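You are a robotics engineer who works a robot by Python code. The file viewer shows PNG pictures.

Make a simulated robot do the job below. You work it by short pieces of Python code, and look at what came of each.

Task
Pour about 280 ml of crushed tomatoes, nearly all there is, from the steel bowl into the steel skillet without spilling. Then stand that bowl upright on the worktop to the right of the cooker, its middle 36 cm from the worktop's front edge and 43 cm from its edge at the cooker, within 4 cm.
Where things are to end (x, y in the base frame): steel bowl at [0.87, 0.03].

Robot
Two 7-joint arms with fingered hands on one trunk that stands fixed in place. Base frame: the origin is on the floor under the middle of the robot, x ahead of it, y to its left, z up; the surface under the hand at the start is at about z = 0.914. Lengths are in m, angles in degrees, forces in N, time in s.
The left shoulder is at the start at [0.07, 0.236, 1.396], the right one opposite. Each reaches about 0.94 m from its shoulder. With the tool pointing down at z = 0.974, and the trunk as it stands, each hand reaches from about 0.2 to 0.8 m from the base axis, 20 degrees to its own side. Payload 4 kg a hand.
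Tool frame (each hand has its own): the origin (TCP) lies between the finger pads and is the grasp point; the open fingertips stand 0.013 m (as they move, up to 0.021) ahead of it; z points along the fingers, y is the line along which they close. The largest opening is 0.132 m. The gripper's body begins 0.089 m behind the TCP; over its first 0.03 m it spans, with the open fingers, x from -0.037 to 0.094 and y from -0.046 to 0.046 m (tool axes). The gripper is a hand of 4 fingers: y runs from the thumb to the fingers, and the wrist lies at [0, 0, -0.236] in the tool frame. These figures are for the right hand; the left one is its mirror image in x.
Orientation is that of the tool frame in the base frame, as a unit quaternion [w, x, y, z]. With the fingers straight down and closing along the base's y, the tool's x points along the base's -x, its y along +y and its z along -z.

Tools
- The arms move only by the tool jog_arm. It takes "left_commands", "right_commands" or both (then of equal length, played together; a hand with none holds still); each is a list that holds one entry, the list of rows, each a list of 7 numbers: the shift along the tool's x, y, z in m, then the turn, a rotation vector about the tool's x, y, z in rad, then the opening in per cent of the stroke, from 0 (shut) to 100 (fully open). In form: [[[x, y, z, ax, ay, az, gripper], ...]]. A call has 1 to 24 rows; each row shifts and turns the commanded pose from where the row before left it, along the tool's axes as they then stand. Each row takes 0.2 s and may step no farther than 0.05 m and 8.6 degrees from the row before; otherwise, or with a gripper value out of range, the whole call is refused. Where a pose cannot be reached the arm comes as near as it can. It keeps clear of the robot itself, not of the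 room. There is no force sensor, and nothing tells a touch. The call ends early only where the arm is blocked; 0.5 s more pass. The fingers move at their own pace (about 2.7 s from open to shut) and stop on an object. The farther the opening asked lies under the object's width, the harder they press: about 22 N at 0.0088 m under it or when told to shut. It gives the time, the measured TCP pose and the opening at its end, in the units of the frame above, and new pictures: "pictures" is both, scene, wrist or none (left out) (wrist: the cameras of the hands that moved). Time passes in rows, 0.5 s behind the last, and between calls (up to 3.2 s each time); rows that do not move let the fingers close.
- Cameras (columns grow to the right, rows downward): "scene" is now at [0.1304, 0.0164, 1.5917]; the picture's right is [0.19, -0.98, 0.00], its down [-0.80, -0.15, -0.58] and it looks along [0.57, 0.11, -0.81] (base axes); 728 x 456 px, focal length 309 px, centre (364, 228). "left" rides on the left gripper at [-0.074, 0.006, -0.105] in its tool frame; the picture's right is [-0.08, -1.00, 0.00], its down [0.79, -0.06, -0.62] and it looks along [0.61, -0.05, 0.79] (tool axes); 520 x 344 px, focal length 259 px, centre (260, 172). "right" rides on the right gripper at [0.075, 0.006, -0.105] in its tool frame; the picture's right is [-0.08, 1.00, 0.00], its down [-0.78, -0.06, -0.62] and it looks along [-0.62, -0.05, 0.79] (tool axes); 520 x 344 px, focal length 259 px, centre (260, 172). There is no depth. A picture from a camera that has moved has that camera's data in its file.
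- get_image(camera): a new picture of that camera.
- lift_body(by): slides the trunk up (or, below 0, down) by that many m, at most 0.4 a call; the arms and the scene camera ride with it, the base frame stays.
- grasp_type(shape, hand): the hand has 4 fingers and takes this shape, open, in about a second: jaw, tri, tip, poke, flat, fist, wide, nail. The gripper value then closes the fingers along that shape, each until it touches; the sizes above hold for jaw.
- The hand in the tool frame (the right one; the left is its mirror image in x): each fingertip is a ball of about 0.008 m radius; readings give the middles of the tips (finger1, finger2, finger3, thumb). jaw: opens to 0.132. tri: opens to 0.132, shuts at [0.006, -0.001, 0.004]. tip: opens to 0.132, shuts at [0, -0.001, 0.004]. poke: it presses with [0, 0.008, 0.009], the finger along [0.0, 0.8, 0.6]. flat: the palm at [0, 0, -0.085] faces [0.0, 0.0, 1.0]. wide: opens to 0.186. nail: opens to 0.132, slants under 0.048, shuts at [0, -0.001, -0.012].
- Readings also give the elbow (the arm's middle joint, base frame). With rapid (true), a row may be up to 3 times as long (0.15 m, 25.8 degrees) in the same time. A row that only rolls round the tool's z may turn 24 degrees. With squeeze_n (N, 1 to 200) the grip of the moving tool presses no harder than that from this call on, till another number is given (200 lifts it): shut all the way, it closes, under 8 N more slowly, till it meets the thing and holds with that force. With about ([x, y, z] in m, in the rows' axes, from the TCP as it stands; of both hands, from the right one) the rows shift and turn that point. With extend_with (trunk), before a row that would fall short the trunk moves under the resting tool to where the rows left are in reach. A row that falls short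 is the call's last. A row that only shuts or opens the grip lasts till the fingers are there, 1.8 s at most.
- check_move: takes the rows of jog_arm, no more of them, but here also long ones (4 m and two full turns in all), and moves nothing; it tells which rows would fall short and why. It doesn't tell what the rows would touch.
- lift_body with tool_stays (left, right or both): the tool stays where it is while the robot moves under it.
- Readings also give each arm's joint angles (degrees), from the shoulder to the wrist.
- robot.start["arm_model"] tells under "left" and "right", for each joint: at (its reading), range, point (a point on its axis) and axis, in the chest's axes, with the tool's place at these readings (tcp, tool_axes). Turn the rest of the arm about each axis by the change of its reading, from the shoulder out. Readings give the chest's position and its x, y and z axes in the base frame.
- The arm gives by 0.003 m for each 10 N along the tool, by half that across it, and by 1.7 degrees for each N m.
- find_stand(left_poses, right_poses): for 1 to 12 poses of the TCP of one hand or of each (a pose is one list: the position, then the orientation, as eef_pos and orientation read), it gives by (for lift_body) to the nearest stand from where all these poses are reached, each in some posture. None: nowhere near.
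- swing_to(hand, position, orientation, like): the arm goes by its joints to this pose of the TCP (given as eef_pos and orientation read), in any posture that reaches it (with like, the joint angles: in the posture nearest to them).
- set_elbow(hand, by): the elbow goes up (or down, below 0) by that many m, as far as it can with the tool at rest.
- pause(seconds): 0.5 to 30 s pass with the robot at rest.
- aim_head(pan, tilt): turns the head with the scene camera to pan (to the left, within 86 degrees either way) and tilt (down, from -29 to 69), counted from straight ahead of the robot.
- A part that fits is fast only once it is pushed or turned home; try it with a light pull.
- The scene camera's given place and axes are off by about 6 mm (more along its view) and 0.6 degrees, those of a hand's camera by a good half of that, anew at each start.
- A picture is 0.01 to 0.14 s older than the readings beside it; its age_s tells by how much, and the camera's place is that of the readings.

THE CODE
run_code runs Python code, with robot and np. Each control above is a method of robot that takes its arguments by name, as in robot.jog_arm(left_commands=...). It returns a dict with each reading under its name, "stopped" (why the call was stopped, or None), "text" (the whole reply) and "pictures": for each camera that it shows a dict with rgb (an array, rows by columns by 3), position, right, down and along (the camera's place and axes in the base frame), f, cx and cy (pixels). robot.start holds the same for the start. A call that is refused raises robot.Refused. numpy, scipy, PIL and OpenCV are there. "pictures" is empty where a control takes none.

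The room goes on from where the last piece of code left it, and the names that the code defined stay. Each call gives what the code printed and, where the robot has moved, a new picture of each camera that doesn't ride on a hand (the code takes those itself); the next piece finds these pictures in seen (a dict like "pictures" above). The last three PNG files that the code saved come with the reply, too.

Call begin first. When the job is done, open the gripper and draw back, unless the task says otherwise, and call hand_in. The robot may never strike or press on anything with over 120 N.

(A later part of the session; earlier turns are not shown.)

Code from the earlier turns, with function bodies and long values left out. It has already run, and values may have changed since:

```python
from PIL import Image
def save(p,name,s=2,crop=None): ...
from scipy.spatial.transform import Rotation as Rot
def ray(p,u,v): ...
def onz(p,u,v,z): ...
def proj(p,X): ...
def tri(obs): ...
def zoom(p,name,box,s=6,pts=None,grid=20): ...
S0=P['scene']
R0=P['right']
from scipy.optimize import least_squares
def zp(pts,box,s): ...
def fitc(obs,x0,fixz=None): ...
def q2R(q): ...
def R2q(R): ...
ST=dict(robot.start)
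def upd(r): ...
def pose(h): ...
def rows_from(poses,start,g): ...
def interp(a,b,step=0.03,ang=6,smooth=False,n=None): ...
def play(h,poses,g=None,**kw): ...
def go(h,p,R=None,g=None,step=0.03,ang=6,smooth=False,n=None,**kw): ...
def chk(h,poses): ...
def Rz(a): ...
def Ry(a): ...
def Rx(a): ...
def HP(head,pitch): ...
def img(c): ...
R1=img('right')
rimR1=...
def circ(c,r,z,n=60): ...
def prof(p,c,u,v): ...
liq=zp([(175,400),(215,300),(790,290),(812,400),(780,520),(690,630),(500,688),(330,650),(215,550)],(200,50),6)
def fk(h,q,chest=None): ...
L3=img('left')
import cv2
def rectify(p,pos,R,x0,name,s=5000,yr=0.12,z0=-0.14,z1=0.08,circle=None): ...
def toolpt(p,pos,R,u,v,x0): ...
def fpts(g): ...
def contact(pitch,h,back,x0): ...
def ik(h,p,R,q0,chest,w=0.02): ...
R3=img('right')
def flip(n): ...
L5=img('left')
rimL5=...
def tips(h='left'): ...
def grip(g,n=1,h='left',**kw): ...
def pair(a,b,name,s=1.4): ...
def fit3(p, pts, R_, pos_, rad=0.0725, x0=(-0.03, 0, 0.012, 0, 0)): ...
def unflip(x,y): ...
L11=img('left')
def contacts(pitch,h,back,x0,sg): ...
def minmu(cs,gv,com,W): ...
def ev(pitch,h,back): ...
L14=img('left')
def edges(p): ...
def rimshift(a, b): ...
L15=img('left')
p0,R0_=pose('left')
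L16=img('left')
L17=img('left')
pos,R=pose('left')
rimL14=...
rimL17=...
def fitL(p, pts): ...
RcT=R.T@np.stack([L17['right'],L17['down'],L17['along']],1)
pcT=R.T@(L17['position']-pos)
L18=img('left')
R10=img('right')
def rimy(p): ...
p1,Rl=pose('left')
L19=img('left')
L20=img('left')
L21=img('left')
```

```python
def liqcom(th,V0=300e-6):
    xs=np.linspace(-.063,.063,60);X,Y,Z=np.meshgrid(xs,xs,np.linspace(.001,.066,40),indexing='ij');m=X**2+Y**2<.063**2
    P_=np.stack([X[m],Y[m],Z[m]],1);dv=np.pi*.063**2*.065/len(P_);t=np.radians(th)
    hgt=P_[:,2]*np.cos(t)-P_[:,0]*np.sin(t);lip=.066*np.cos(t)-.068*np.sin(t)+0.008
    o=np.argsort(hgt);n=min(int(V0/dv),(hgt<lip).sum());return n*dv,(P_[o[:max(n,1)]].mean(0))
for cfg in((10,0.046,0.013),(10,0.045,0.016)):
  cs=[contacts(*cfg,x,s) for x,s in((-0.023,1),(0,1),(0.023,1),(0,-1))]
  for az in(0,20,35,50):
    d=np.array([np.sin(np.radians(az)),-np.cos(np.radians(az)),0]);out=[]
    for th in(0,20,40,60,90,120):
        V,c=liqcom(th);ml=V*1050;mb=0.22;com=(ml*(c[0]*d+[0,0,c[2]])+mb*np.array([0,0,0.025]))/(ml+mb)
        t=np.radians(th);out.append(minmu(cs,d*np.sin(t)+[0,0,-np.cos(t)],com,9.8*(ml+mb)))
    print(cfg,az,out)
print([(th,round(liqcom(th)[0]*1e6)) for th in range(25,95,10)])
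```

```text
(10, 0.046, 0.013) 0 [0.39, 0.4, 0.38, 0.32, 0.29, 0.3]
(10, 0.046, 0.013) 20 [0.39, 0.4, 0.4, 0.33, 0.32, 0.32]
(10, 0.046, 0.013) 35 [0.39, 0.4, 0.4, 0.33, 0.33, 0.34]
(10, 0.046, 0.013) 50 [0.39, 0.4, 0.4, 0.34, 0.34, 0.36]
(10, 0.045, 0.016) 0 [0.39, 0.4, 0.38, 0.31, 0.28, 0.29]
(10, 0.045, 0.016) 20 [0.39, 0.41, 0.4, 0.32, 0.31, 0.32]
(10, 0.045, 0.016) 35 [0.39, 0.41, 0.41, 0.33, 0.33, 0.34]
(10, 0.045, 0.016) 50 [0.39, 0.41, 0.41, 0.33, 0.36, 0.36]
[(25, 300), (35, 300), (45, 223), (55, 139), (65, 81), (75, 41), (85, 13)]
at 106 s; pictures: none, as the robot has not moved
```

```python
PT=9.5;AZ=35
Rlev=HP(0,PT)
cT=np.array([-0.0165,-0.005,0.0095])
dl=np.array([np.sin(np.radians(AZ)),-np.cos(np.radians(AZ)),0]);al=np.cross([0,0,1],dl)
LT=cT+Rlev.T@dl*0.0725
PAN=np.array([0.614,0.674])
def pourpose(th):
    psi=np.interp(th,[0,40,130],[25,20,-8])
    R=Rz(psi)@Rot.from_rotvec(al*np.radians(th)).as_matrix()@Rlev
    dw=(Rz(psi)@dl)[:2]
    back=np.interp(th,[0,35,90,130],[0.015,0.025,0.02,0.005])
    z=np.interp(th,[0,30,60,90,130],[1.125,1.078,1.062,1.055,1.055])
    L=np.r_[PAN-back*dw,z]
    return L-R@LT,R
# sample points (tool frame, radius)
def bodypts():
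    out=[]
    for r,h in((0.0725,0),(0.064,-0.058),(0.058,-0.066)):
        for t in np.linspace(0,2*np.pi,36,endpoint=False): out.append((*(cT+Rlev.T@[r*np.cos(t),r*np.sin(t),h]),0.001))
    F,rad,_=fpts(72)
    for x,s in((-0.023,1),(0,1),(0.023,1),(0,-1)):
        for (y,z),r in zip(F[::5],rad[::5]): out.append((x,s*y,z,r+0.003))
    out+=[(0,0,-0.12,0.05),(0.04,0,-0.12,0.02),(0,0,-0.17,0.04),(0,0,-0.236,0.055),(-0.08,0.006,-0.108,0.025)]
    return np.array(out)
BP=bodypts()
hd=np.array([-0.45,0.89]);OB=np.vstack([circ(PAN,0.128,1.016),[[*(PAN+hd*s),1.02+0.25*(s-0.12)] for s in np.arange(0.13,0.4,0.01)],[[*(PAN-hd*0.16+t*np.array([0.89,0.45])),1.038] for t in np.linspace(-.05,.05,11)]])
ch=np.array(ST['chest position']);q=np.array([-8,35,10,95,0,-20,110.])
for th in range(0,131,10):
    p,R=pourpose(th);X=BP[:,:3]@R.T+p
    cl=(np.linalg.norm(X[:,None]-OB[None],axis=2)-BP[:,3:]).min()
    q,e=ik('left',p,R,q,ch,0.05)
    print(th,p.round(3),'low',(X[:,2]-BP[:,3]).min().round(3),'clear',cl.round(3),q.round(0),round(e,2),fk('left',q)[2][3].round(2))
p1,Rl=pose('left')
chk('left',[(np.array([0.60,0.19,1.11]),Rlev),(np.array([0.58,0.45,1.115]),HP(12,PT))]+[pourpose(t) for t in range(0,131,10)])
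```

```text
0 [0.525 0.717 1.11 ] low 1.058 clear 0.039 [-21.  35.  39.  96. -13. -12. 132.] 0.0 [-0.    0.45  1.13]
10 [0.523 0.721 1.109] low 1.046 clear 0.036 [-23.  40.  39.  97. -16. -18. 130.] 0.0 [-0.01  0.47  1.15]
20 [0.522 0.724 1.108] low 1.036 clear 0.033 [-25.  45.  39.  98. -20. -23. 128.] 0.0 [-0.01  0.49  1.18]
30 [0.524 0.726 1.107] low 1.027 clear 0.028 [-26.  50.  38.  98. -23. -29. 126.] 0.0 [0.   0.51 1.2 ]
40 [0.53  0.724 1.115] low 1.031 clear 0.032 [-26.  55.  36.  99. -28. -35. 126.] 0.0 [0.01 0.53 1.22]
50 [0.54  0.723 1.122] low 1.035 clear 0.037 [-25.  62.  33.  98. -33. -38. 125.] 0.0 [0.03 0.55 1.25]
60 [0.551 0.72  1.127] low 1.04 clear 0.041 [-22.  69.  27.  96. -36. -41. 125.] 0.0 [0.05 0.56 1.28]
70 [0.563 0.714 1.133] low 1.047 clear 0.048 [-14.  75.  16.  95. -40. -44. 124.] 0.0 [0.08 0.57 1.31]
80 [0.575 0.706 1.137] low 1.055 clear 0.056 [  1.  73.   5.  94. -44. -51. 115.] 0.0 [0.1  0.57 1.3 ]
90 [0.587 0.696 1.139] low 1.054 clear 0.064 [ 10.  71.  -4.  94. -45. -58. 105.] 0.0 [0.12 0.56 1.29]
100 [0.599 0.683 1.14 ] low 1.054 clear 0.077 [ 18.  69. -12.  94. -42. -64.  95.] 0.0 [0.14 0.56 1.28]
110 [0.609 0.668 1.139] low 1.054 clear 0.088 [ 24.  69. -23.  94. -35. -69.  84.] 0.0 [0.15 0.55 1.28]
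120 [0.618 0.653 1.135] low 1.054 clear 0.079 [ 32.  70. -39.  95. -24. -73.  73.] 0.0 [0.16 0.55 1.29]
130 [0.625 0.637 1.128] low 1.054 clear 0.055 [ 46.  71. -63.  95.  -9. -77.  61.] 0.0 [0.18 0.55 1.31]
every row is in reach
left fingertips at the last pose, as now bent (base frame): [[0.692, 0.613, 1.156], [0.679, 0.626, 1.17], [0.668, 0.64, 1.185], [0.57, 0.655, 1.081]]
at 106 s; pictures: scene
```

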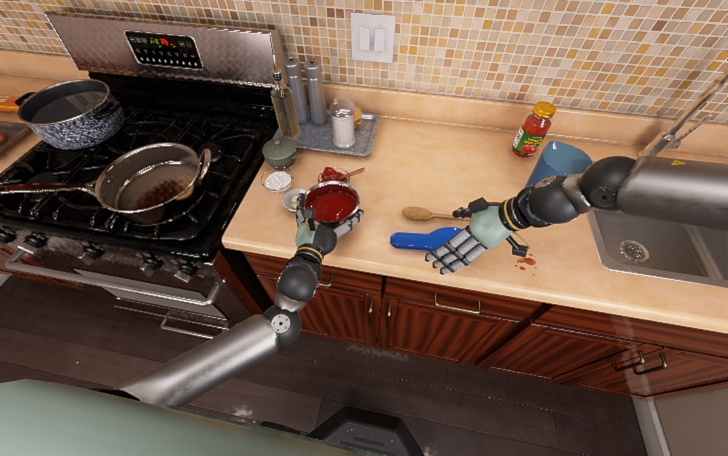

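```python
go('left',[0.59,0.21,1.11],HP(0,PT),smooth=True,n=18)
La=img('left');print(rimy(La),ST['left_fingertips'])
if abs(rimy(La)-247.9)<3:
    go('left',[0.565,0.40,1.112],HP(8,PT),smooth=True,n=22)
Lb=img('left');print(rimy(Lb),ST['left_fingertips'])
pair(La,Lb,'a.png')
```

```text
left at [0.5901 0.2098 1.1099] err mm [ 0.1 -0.2 -0.1] deg 0.5 w 0.1264 J [-1.1, 36.2, -38.3, 125.4, 41.6, -35.4, 103.6] elb [0.0909, 0.4271, 1.1014] t 110.3
247.3 [[-0.0227, 0.0705, 0.0056], [0.0004, 0.0671, 0.0047], [0.0234, 0.0659, 0.0059], [-0.0008, -0.0751, 0.0039]]
left at [0.5642 0.3995 1.1112] err mm [-0.8 -0.5 -0.8] deg 0.37 w 0.1265 J [-19.3, 64.4, -21.6, 124.4, 40.4, -30.3, 134.6] elb [0.0481, 0.5433, 1.2348] t 115.8
246.55 [[-0.0227, 0.0705, 0.0056], [0.0004, 0.0671, 0.0047], [0.0234, 0.0659, 0.0059], [-0.0008, -0.0751, 0.0039]]
at 116 s; pictures: scene, a.png
```

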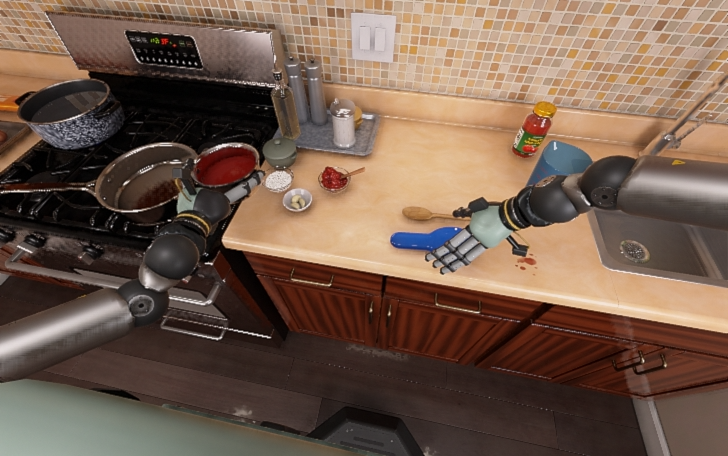

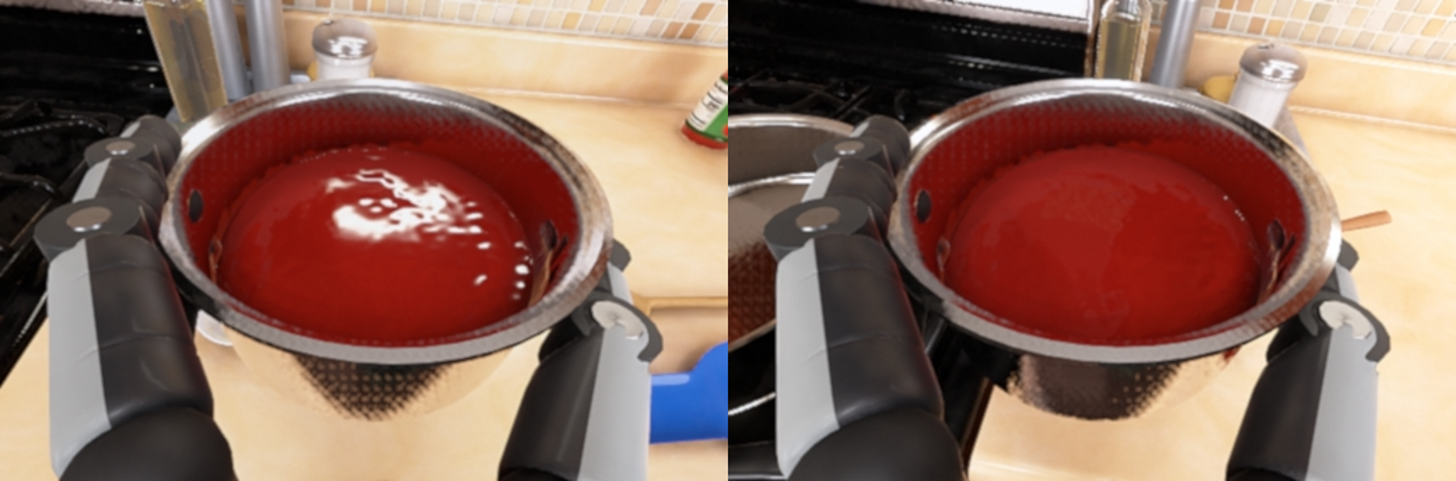

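```python
r=chk('left',interp(pose('left'),pourpose(0),n=3)+[pourpose(t) for t in range(10,131,10)])
if 'every row is in reach' in r['text']:
    go('left',*pourpose(0),smooth=True,n=24)
    Lc=img('left');print(rimy(Lc),ST['left_fingertips'])
    save(Lc,'a.png',2)
    Rc_=img('right');zoom(Rc_,'b.png',(230,170,400,290),7);flip('b.png')
```

```text
every row is in reach
left fingertips at the last pose, as now bent (base frame): [[0.691, 0.615, 1.155], [0.678, 0.627, 1.17], [0.667, 0.642, 1.185], [0.57, 0.656, 1.081]]
left at [0.5252 0.7184 1.1078] err mm [ 0.1  1.2 -2.5] deg 0.34 w 0.126 J [-23.1, 37.0, 37.9, 96.9, -11.2, -11.7, 134.5] elb [-0.0119, 0.4596, 1.1417] t 122.3
243.68 [[-0.023, 0.0713, 0.0065], [0.0004, 0.0671, 0.0047], [0.023, 0.0669, 0.0055], [-0.0001, -0.0747, 0.0041]]
at 122 s; pictures: scene, a.png, b.png
```

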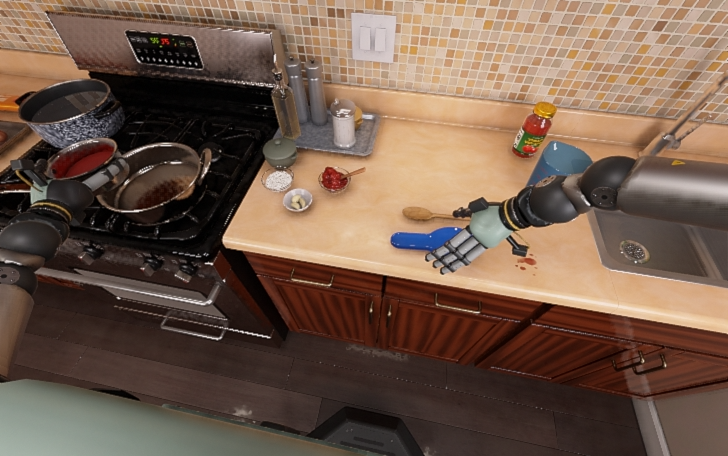

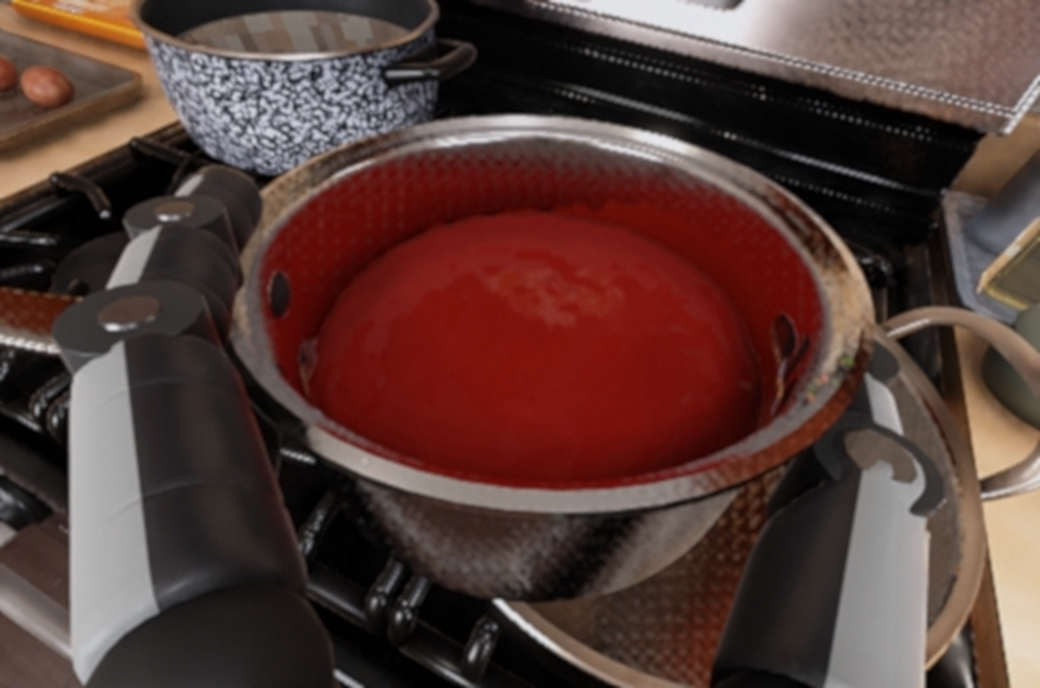

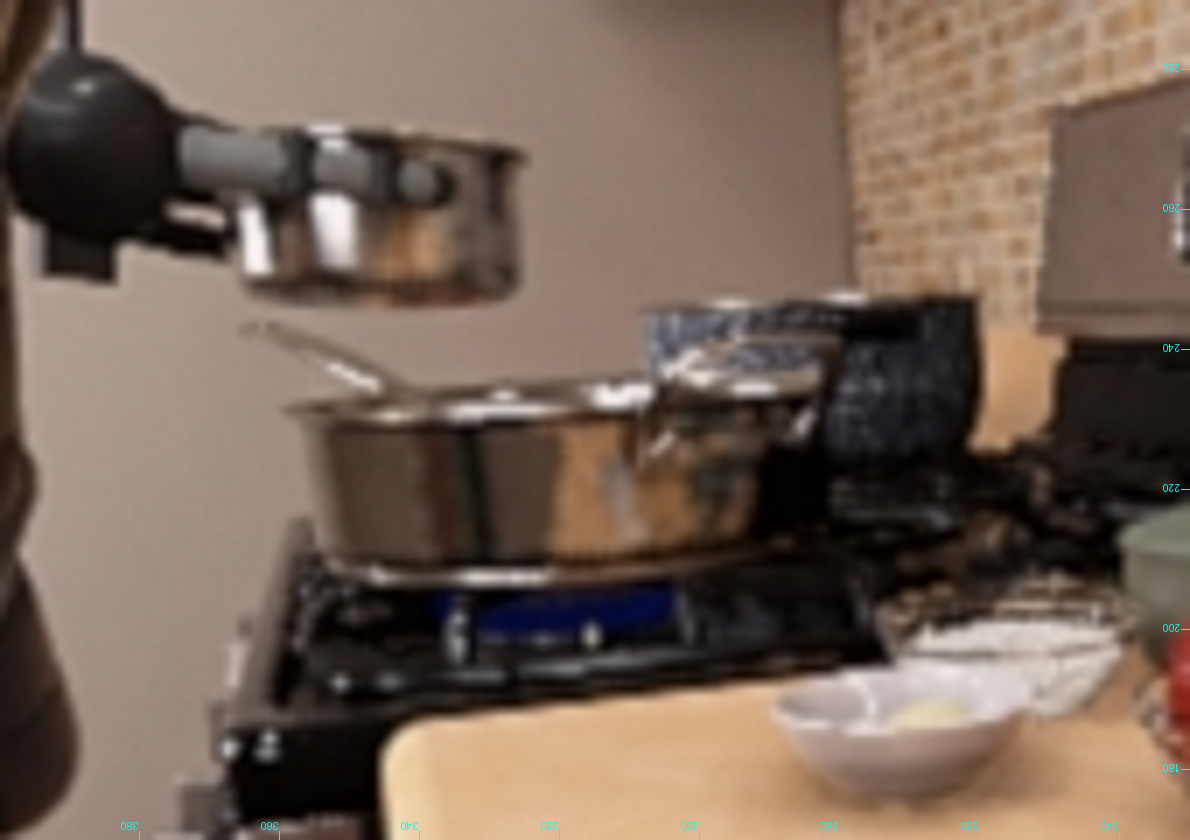

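```python
TH=0
def tilt(to,n):
    global TH
    t=np.arange(1,n+1)/n;s=0.5*t+0.5*(1-np.cos(np.pi*t))/2
    r=play('left',[pourpose(TH+(to-TH)*x) for x in s]);TH=to;return r
def look(tag=''):
    global Lk,Rk,Sk
    Lk=img('left');Rk=img('right');Sk=img('scene')
    a=Image.fromarray(np.asarray(Lk['rgb']).astype('uint8')).resize((780,516),Image.BICUBIC)
    b=Image.fromarray(np.asarray(Rk['rgb']).astype('uint8')).crop((250,185,390,300)).rotate(180).resize((628,516),Image.BICUBIC)
    c=Image.fromarray(np.asarray(Sk['rgb']).astype('uint8')).crop((0,90,280,260)).resize((850,516),Image.BICUBIC)
    im=Image.new('RGB',(1408,1032));im.paste(a,(0,0));im.paste(b,(780,0));im.paste(c,(0,516));im.save('look%s.png'%tag)
    print('rimy',rimy(Lk),ST['left_fingertips'])
tilt(28,14);look('1')
tilt(45,18);look('2')
```

```text
left at [0.523  0.7265 1.1084] err mm [-0.7  1.2  1. ] deg 0.4 w 0.1255 J [-29.6, 50.9, 38.2, 99.9, -20.6, -28.2, 129.6] elb [-0.0078, 0.5149, 1.2066] t 125.7
rimy 240.31 [[-0.0229, 0.0594, 0.0096], [0.0002, 0.0694, 0.0038], [0.023, 0.0665, 0.0054], [-0.0002, -0.073, 0.0038]]
left at [0.5336 0.7215 1.1195] err mm [-1.1 -2.6  0.8] deg 0.28 w 0.1255 J [-29.2, 60.5, 36.0, 100.0, -29.6, -36.7, 128.9] elb [0.0188, 0.5459, 1.2489] t 132.6
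rimy 250.12 [[-0.0229, 0.0594, 0.0096], [0.0002, 0.0694, 0.0038], [0.023, 0.0665, 0.0054], [-0.0002, -0.073, 0.0038]]
at 134 s; pictures: scene, look1.png, look2.png
```

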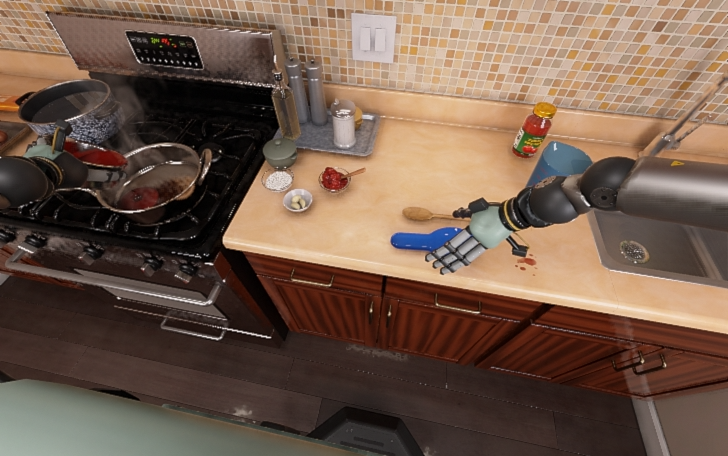

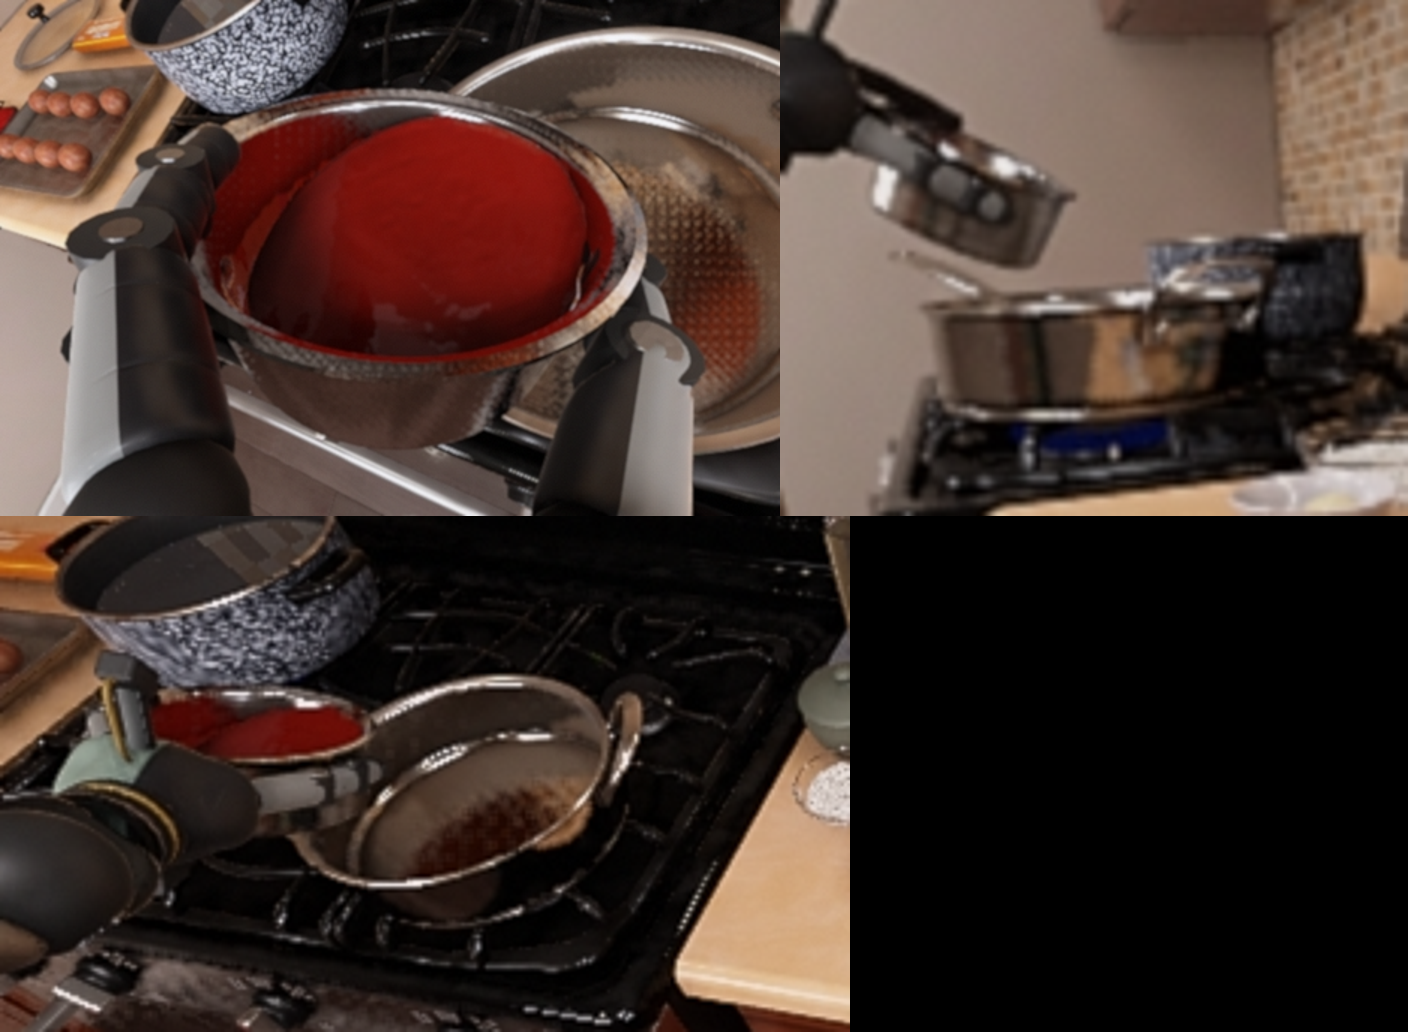

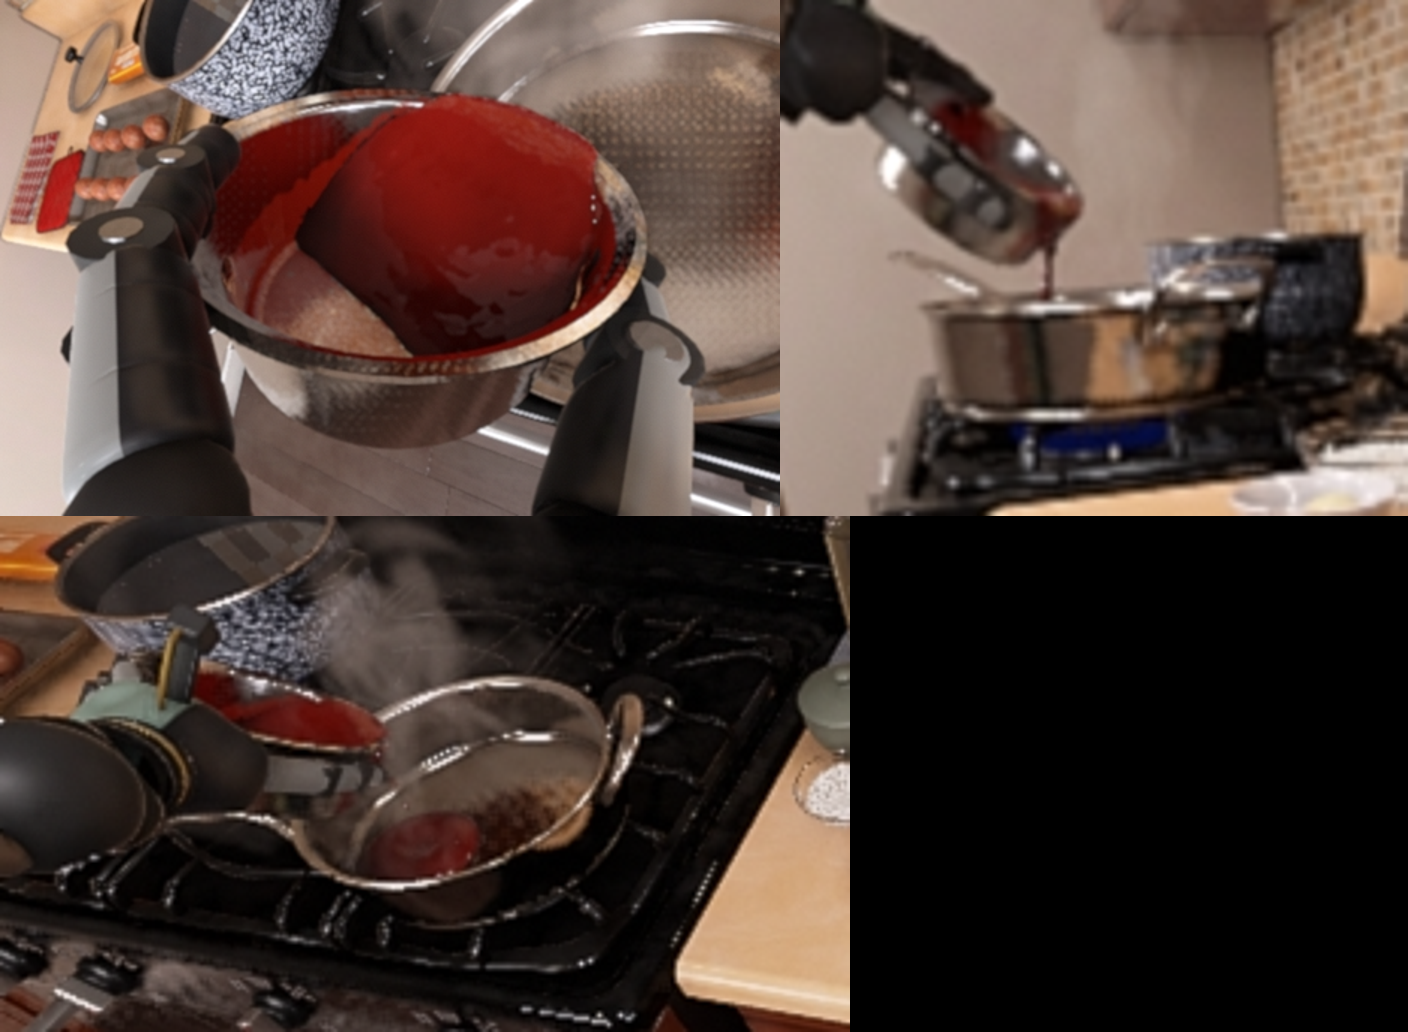

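```python
_pp=pourpose
def pourpose(th):
    p,R=_pp(th);psi=np.interp(th,[0,40,130],[25,20,-8]);dw=Rz(psi)@dl
    return p+dw*np.interp(th,[45,60,90,130],[0,0.015,0.015,0.008]),R
tilt(72,16);look('1')
tilt(100,16);look('2')
```

```text
left at [0.578  0.7027 1.1339] err mm [ 1.8  0.9 -0.2] deg 0.18 w 0.1255 J [-5.1, 79.2, 4.5, 96.0, -41.2, -45.2, 129.0] elb [0.095, 0.5768, 1.3315] t 142.5
rimy 241.4 [[-0.0229, 0.0594, 0.0096], [0.0002, 0.0694, 0.0038], [0.023, 0.0665, 0.0054], [-0.0002, -0.073, 0.0038]]
left at [0.6055 0.673  1.1398] err mm [-1.1  0.8 -0. ] deg 0.43 w 0.1251 J [21.7, 69.7, -17.2, 94.9, -44.4, -65.4, 99.5] elb [0.1435, 0.5569, 1.2856] t 148.6
rimy 237.78 [[-0.0229, 0.0594, 0.0096], [0.0002, 0.0694, 0.0038], [0.023, 0.0665, 0.0054], [-0.0004, -0.0735, 0.0048]]
at 150 s; pictures: scene, look1.png, look2.png
```

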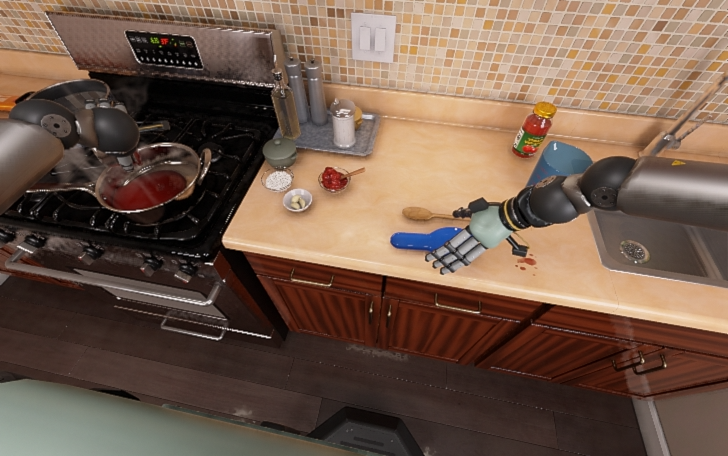

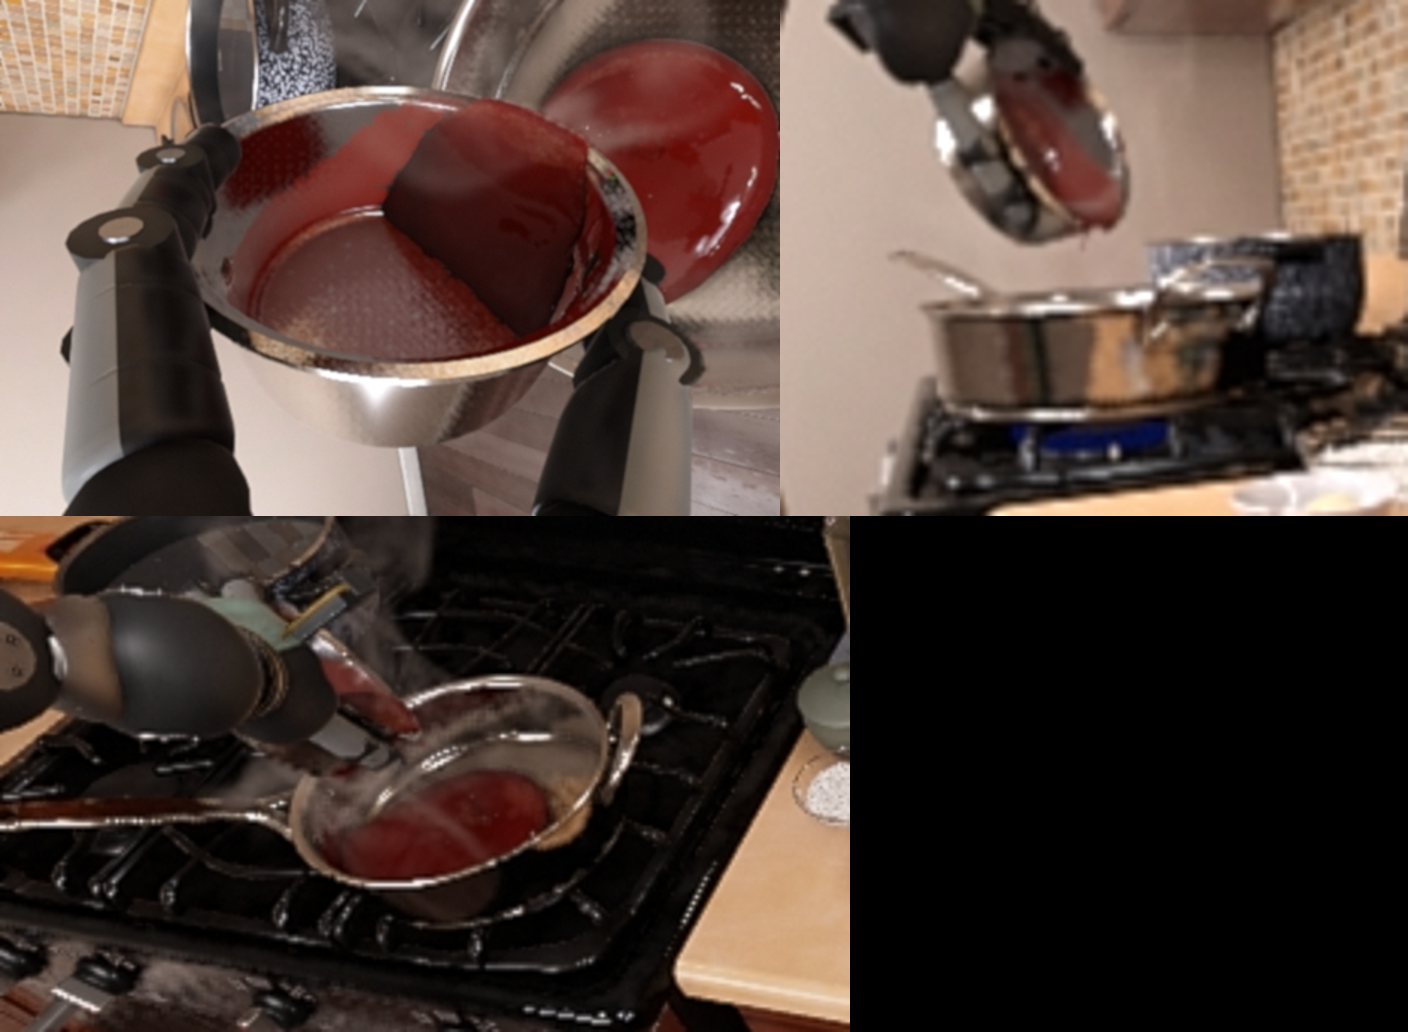

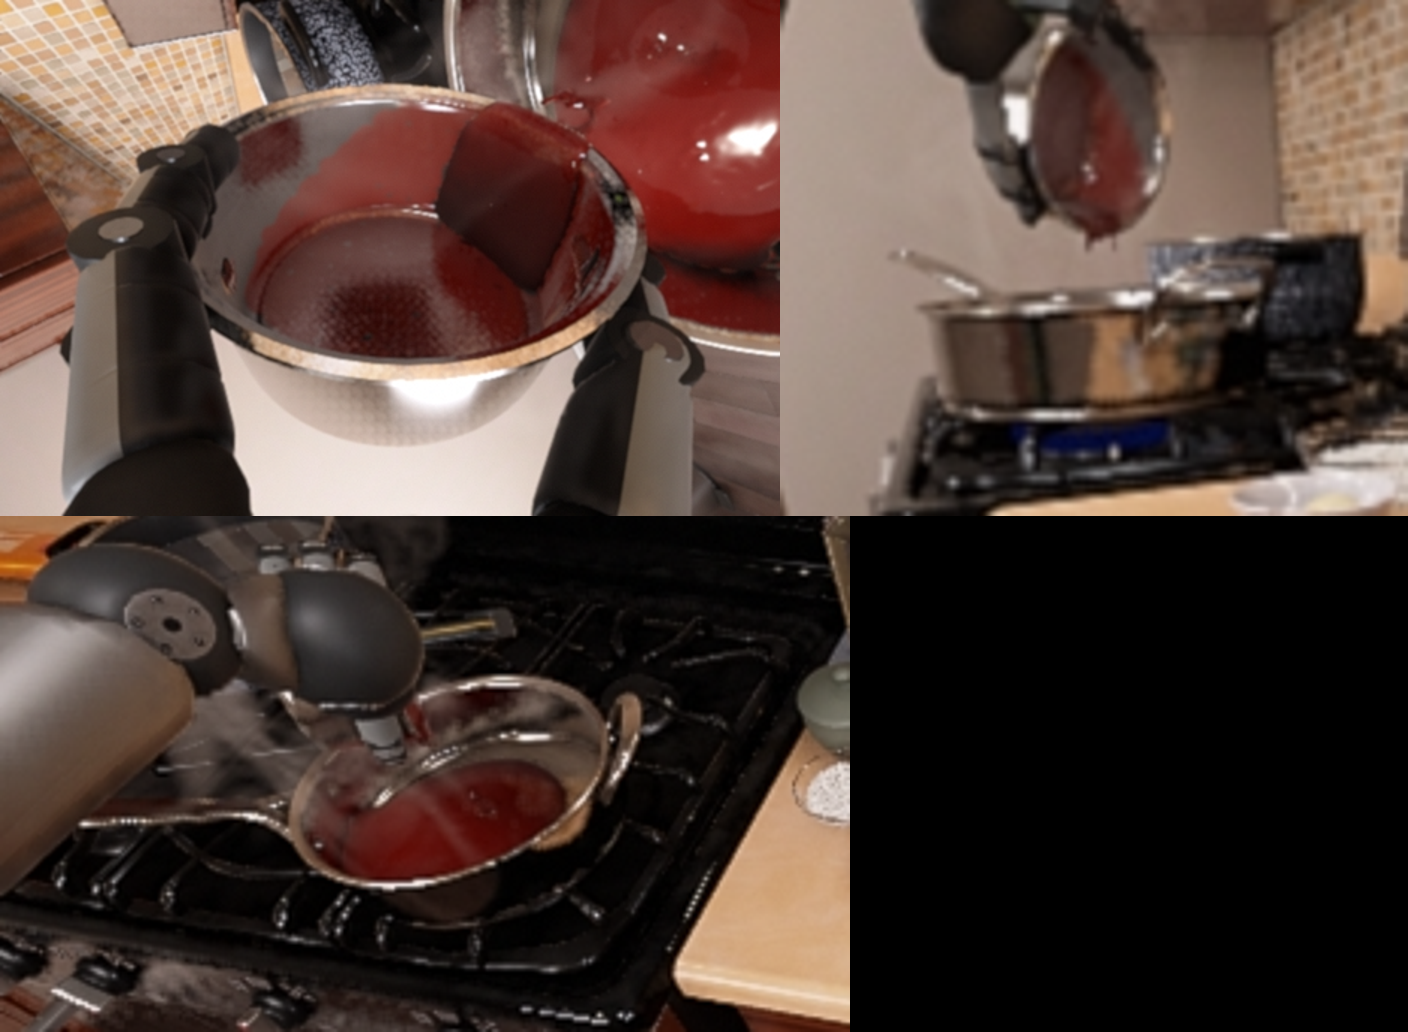

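```python
def level(p,rimpts,liqpts):
    x,_=fitc([(p,rimpts)],[0.61,0.19,0.98,0.07],0.98)
    def res(v): return [np.linalg.norm(onz(p,u,w,v[0])[:2]-x[:2])-v[1] for u,w in liqpts]
    r=least_squares(res,[0.95,0.06]);print('rim r',x[3].round(4),'below rim',(0.98-r.x[0]).round(4),'r',r.x[1].round(4),np.abs(r.fun).max().round(4))
level(R1,rimR1,liq)
liqL5=zp([(358,430),(385,330),(460,262),(540,230),(630,218),(720,230),(810,272),(890,340),(935,430),(920,520)],(0,0),2.5)
level(L5,rimL5,liqL5)
for d in(0.024,0.026,0.028,0.03): print(d,round(np.pi*0.0595**2*d*1e6))
Lk=img('left');save(Lk,'a.png',2.5)
```

```text
rim r 0.074 below rim 0.0334 r 0.0628 0.0023
rim r 0.0722 below rim 0.0353 r 0.0615 0.0019
0.024 267
0.026 289
0.028 311
0.03 334
at 154 s; pictures: a.png
```

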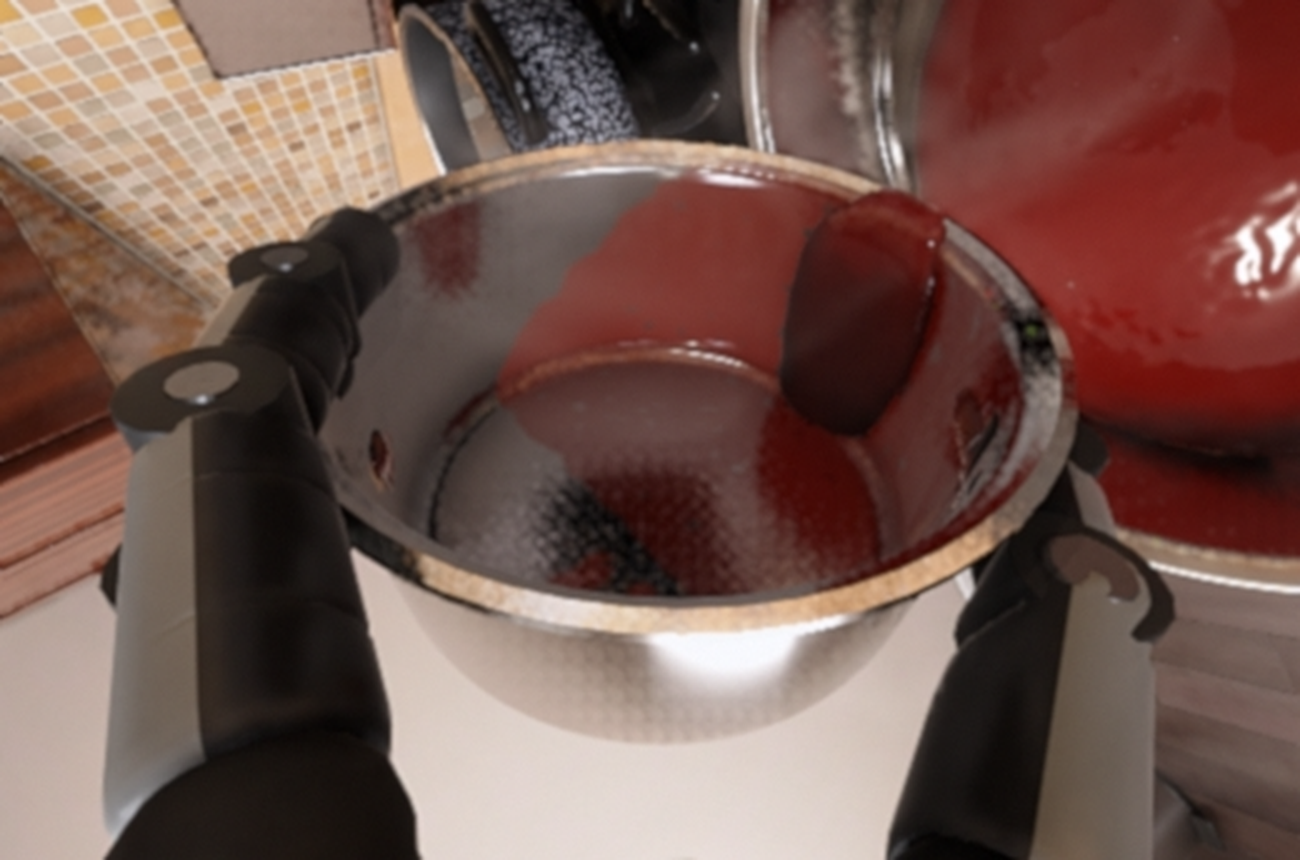

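```python
tilt(65,12);upd(robot.pause(seconds=3));look('1')
tilt(30,14);upd(robot.pause(seconds=4));look('2')
```

```text
left at [0.5673 0.7046 1.1313] err mm [-0.9 -2.2  1. ] deg 0.54 w 0.1251 J [-17.2, 75.2, 18.7, 97.3, -39.1, -43.4, 129.4] elb [0.0766, 0.5757, 1.3114] t 160.5
rimy 251.11 [[-0.0229, 0.0594, 0.0096], [0.0002, 0.0694, 0.0038], [0.023, 0.0665, 0.0054], [-0.0004, -0.0735, 0.0048]]
left at [0.5253 0.7272 1.1077] err mm [1.1 1.7 0.7] deg 0.47 w 0.1251 J [-27.3, 50.1, 37.6, 99.0, -21.5, -29.0, 126.7] elb [-0.0014, 0.5124, 1.1981] t 167.8
rimy 296.17 [[-0.0229, 0.0594, 0.0096], [0.0002, 0.0694, 0.0038], [0.023, 0.0665, 0.0054], [0.0002, -0.0719, 0.0044]]
at 172 s; pictures: scene, look1.png, look2.png
```

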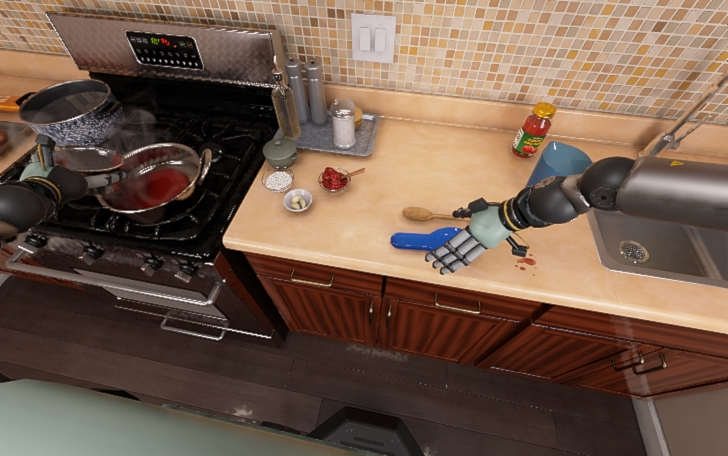

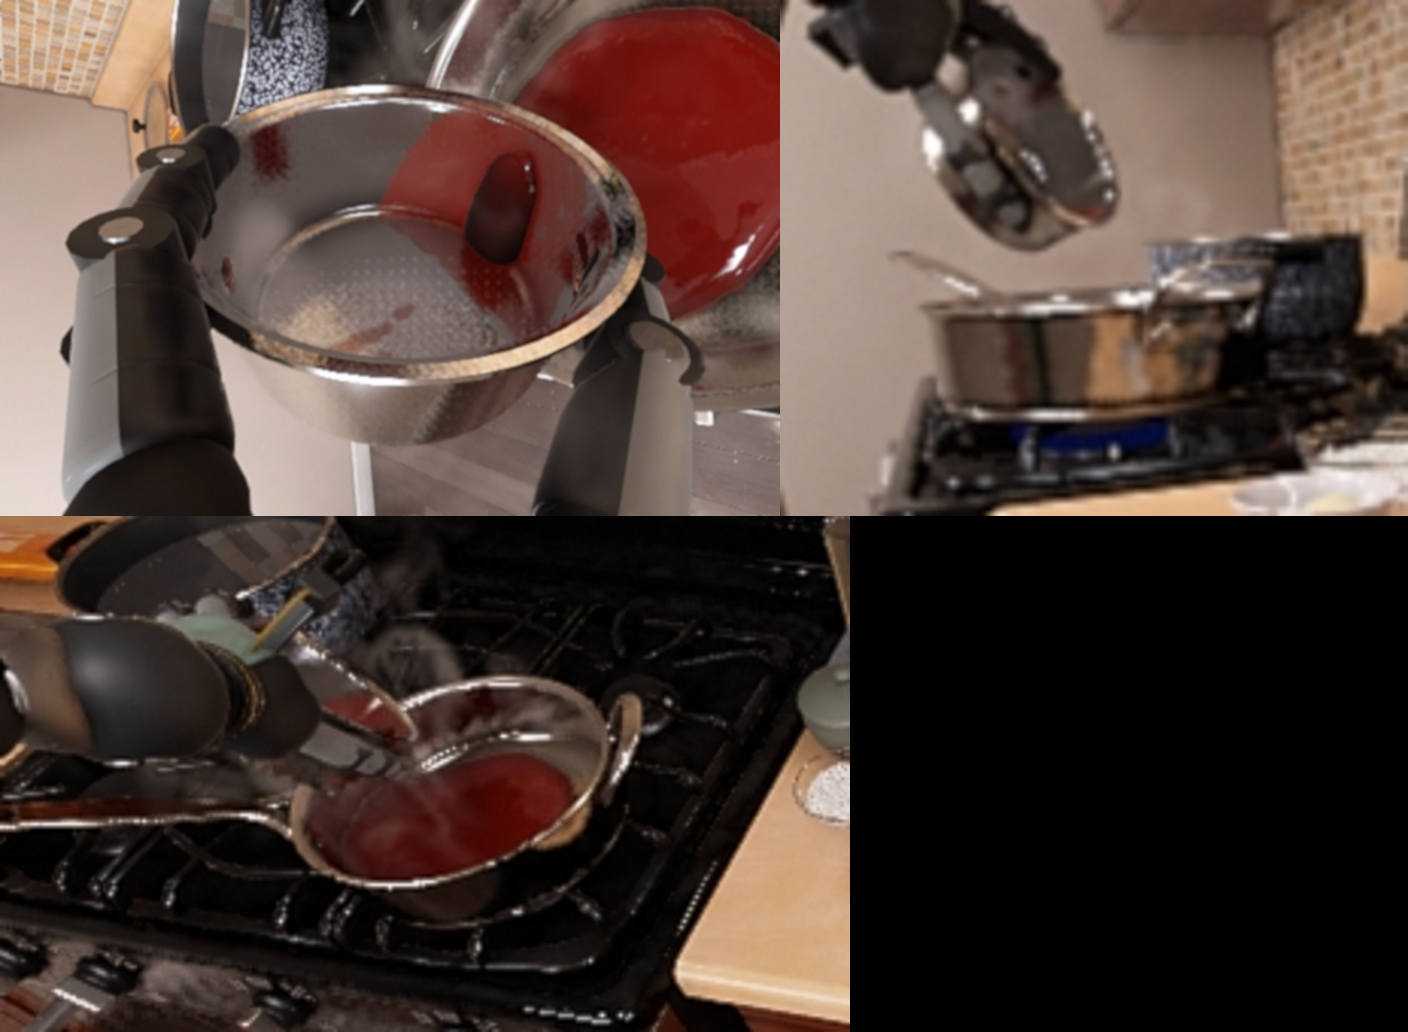

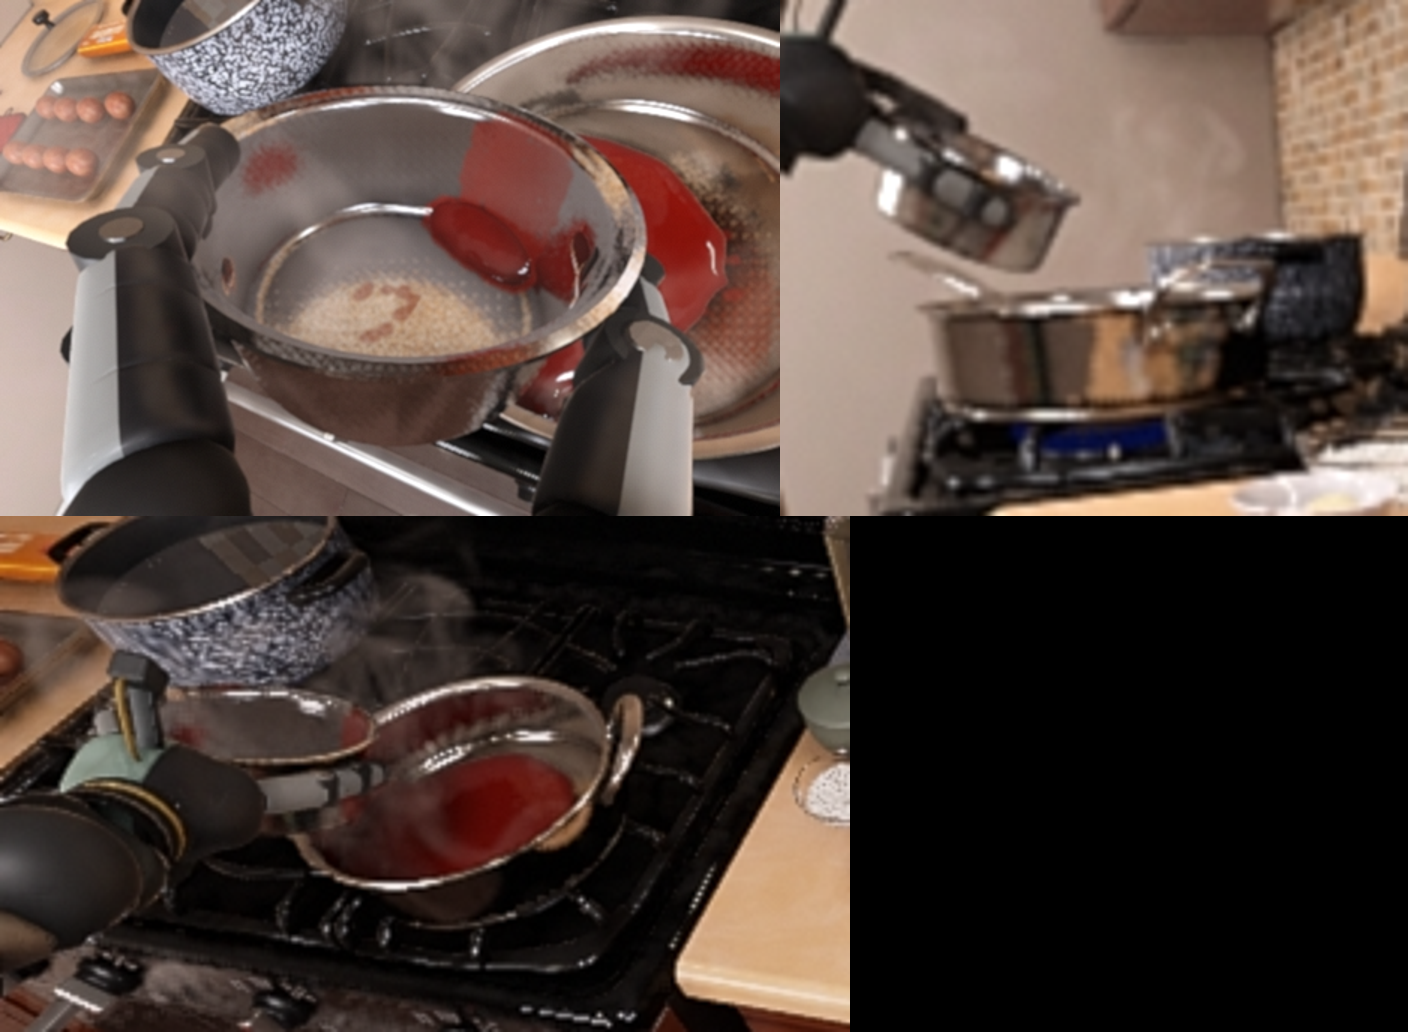

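```python
tilt(0,12);upd(robot.pause(seconds=2))
Ld=img('left');save(Ld,'a.png',2.5)
go('right',[0.52,-0.14,1.14],HP(70,55))
go('right',[0.50,-0.32,1.27],HP(40,55))
print('paste spoon tip',tri([(R0,330+175/7,1085/7),(R1,200+292/6,50+1098/6),(L11,818/2.5,14/2.5),(R3,130+(1350-1130)/5,90+(950-388)/5)]))
print('tray corner',onz(R1,650/2.5,630/2.5,0.93),onz(R1,665/2.5,755/2.5,0.93),onz(S0,368,156,0.93))
print('spoon',onz(R0,570/2,205/2,0.925),onz(R0,525/2,232/2,0.925),onz(R0,265/2,245/2,0.92),'rest',onz(R0,592/2,85/2,0.93))
print('front edge',onz(R1,400/2.5,64/2.5,0.90),onz(R1,900/2.5,10/2.5,0.90),'cooker edge',onz(L3,550/2,362/2,0.912),onz(L3,440/2,500/2,0.912))
```

```text
left at [0.527  0.7175 1.1076] err mm [ 1.9  0.3 -2.7] deg 0.29 w 0.1253 J [-22.2, 36.3, 38.0, 96.9, -11.6, -12.2, 133.4] elb [-0.0066, 0.4577, 1.1349] t 174.8
right at [ 0.5206 -0.1402  1.1417] err mm [ 0.6 -0.2  1.7] deg 0.61 w 0.132 J [113.0, 57.8, -118.8, 118.7, -41.5, 11.7, -6.3] elb [0.2687, -0.5132, 1.4611] t 179.3
right at [ 0.4997 -0.3217  1.268 ] err mm [-0.3 -1.7 -2. ] deg 0.33 w 0.132 J [132.5, 83.8, -109.0, 123.8, -70.8, 15.1, 7.2] elb [0.1245, -0.5759, 1.433] t 181.5
paste spoon tip [0.77046484 0.13135631 0.9816654 ]
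tray corner [0.89536745 0.14037162 0.93      ] [1.09939263 0.13905431 0.93      ] [0.87215323 0.14393724 0.93      ]
spoon [0.68223484 0.01061972 0.925     ] [ 0.70590206 -0.03266751  0.925     ] [ 0.70214011 -0.2881608   0.92      ] rest [0.5816248 0.0296565 0.93     ]
front edge [0.50690376 0.05924148 0.9       ] [0.50382346 0.27831775 0.9       ] cooker edge [0.69505742 0.46270993 0.912     ] [0.54454098 0.46176997 0.912     ]
at 182 s; pictures: scene, a.png
```

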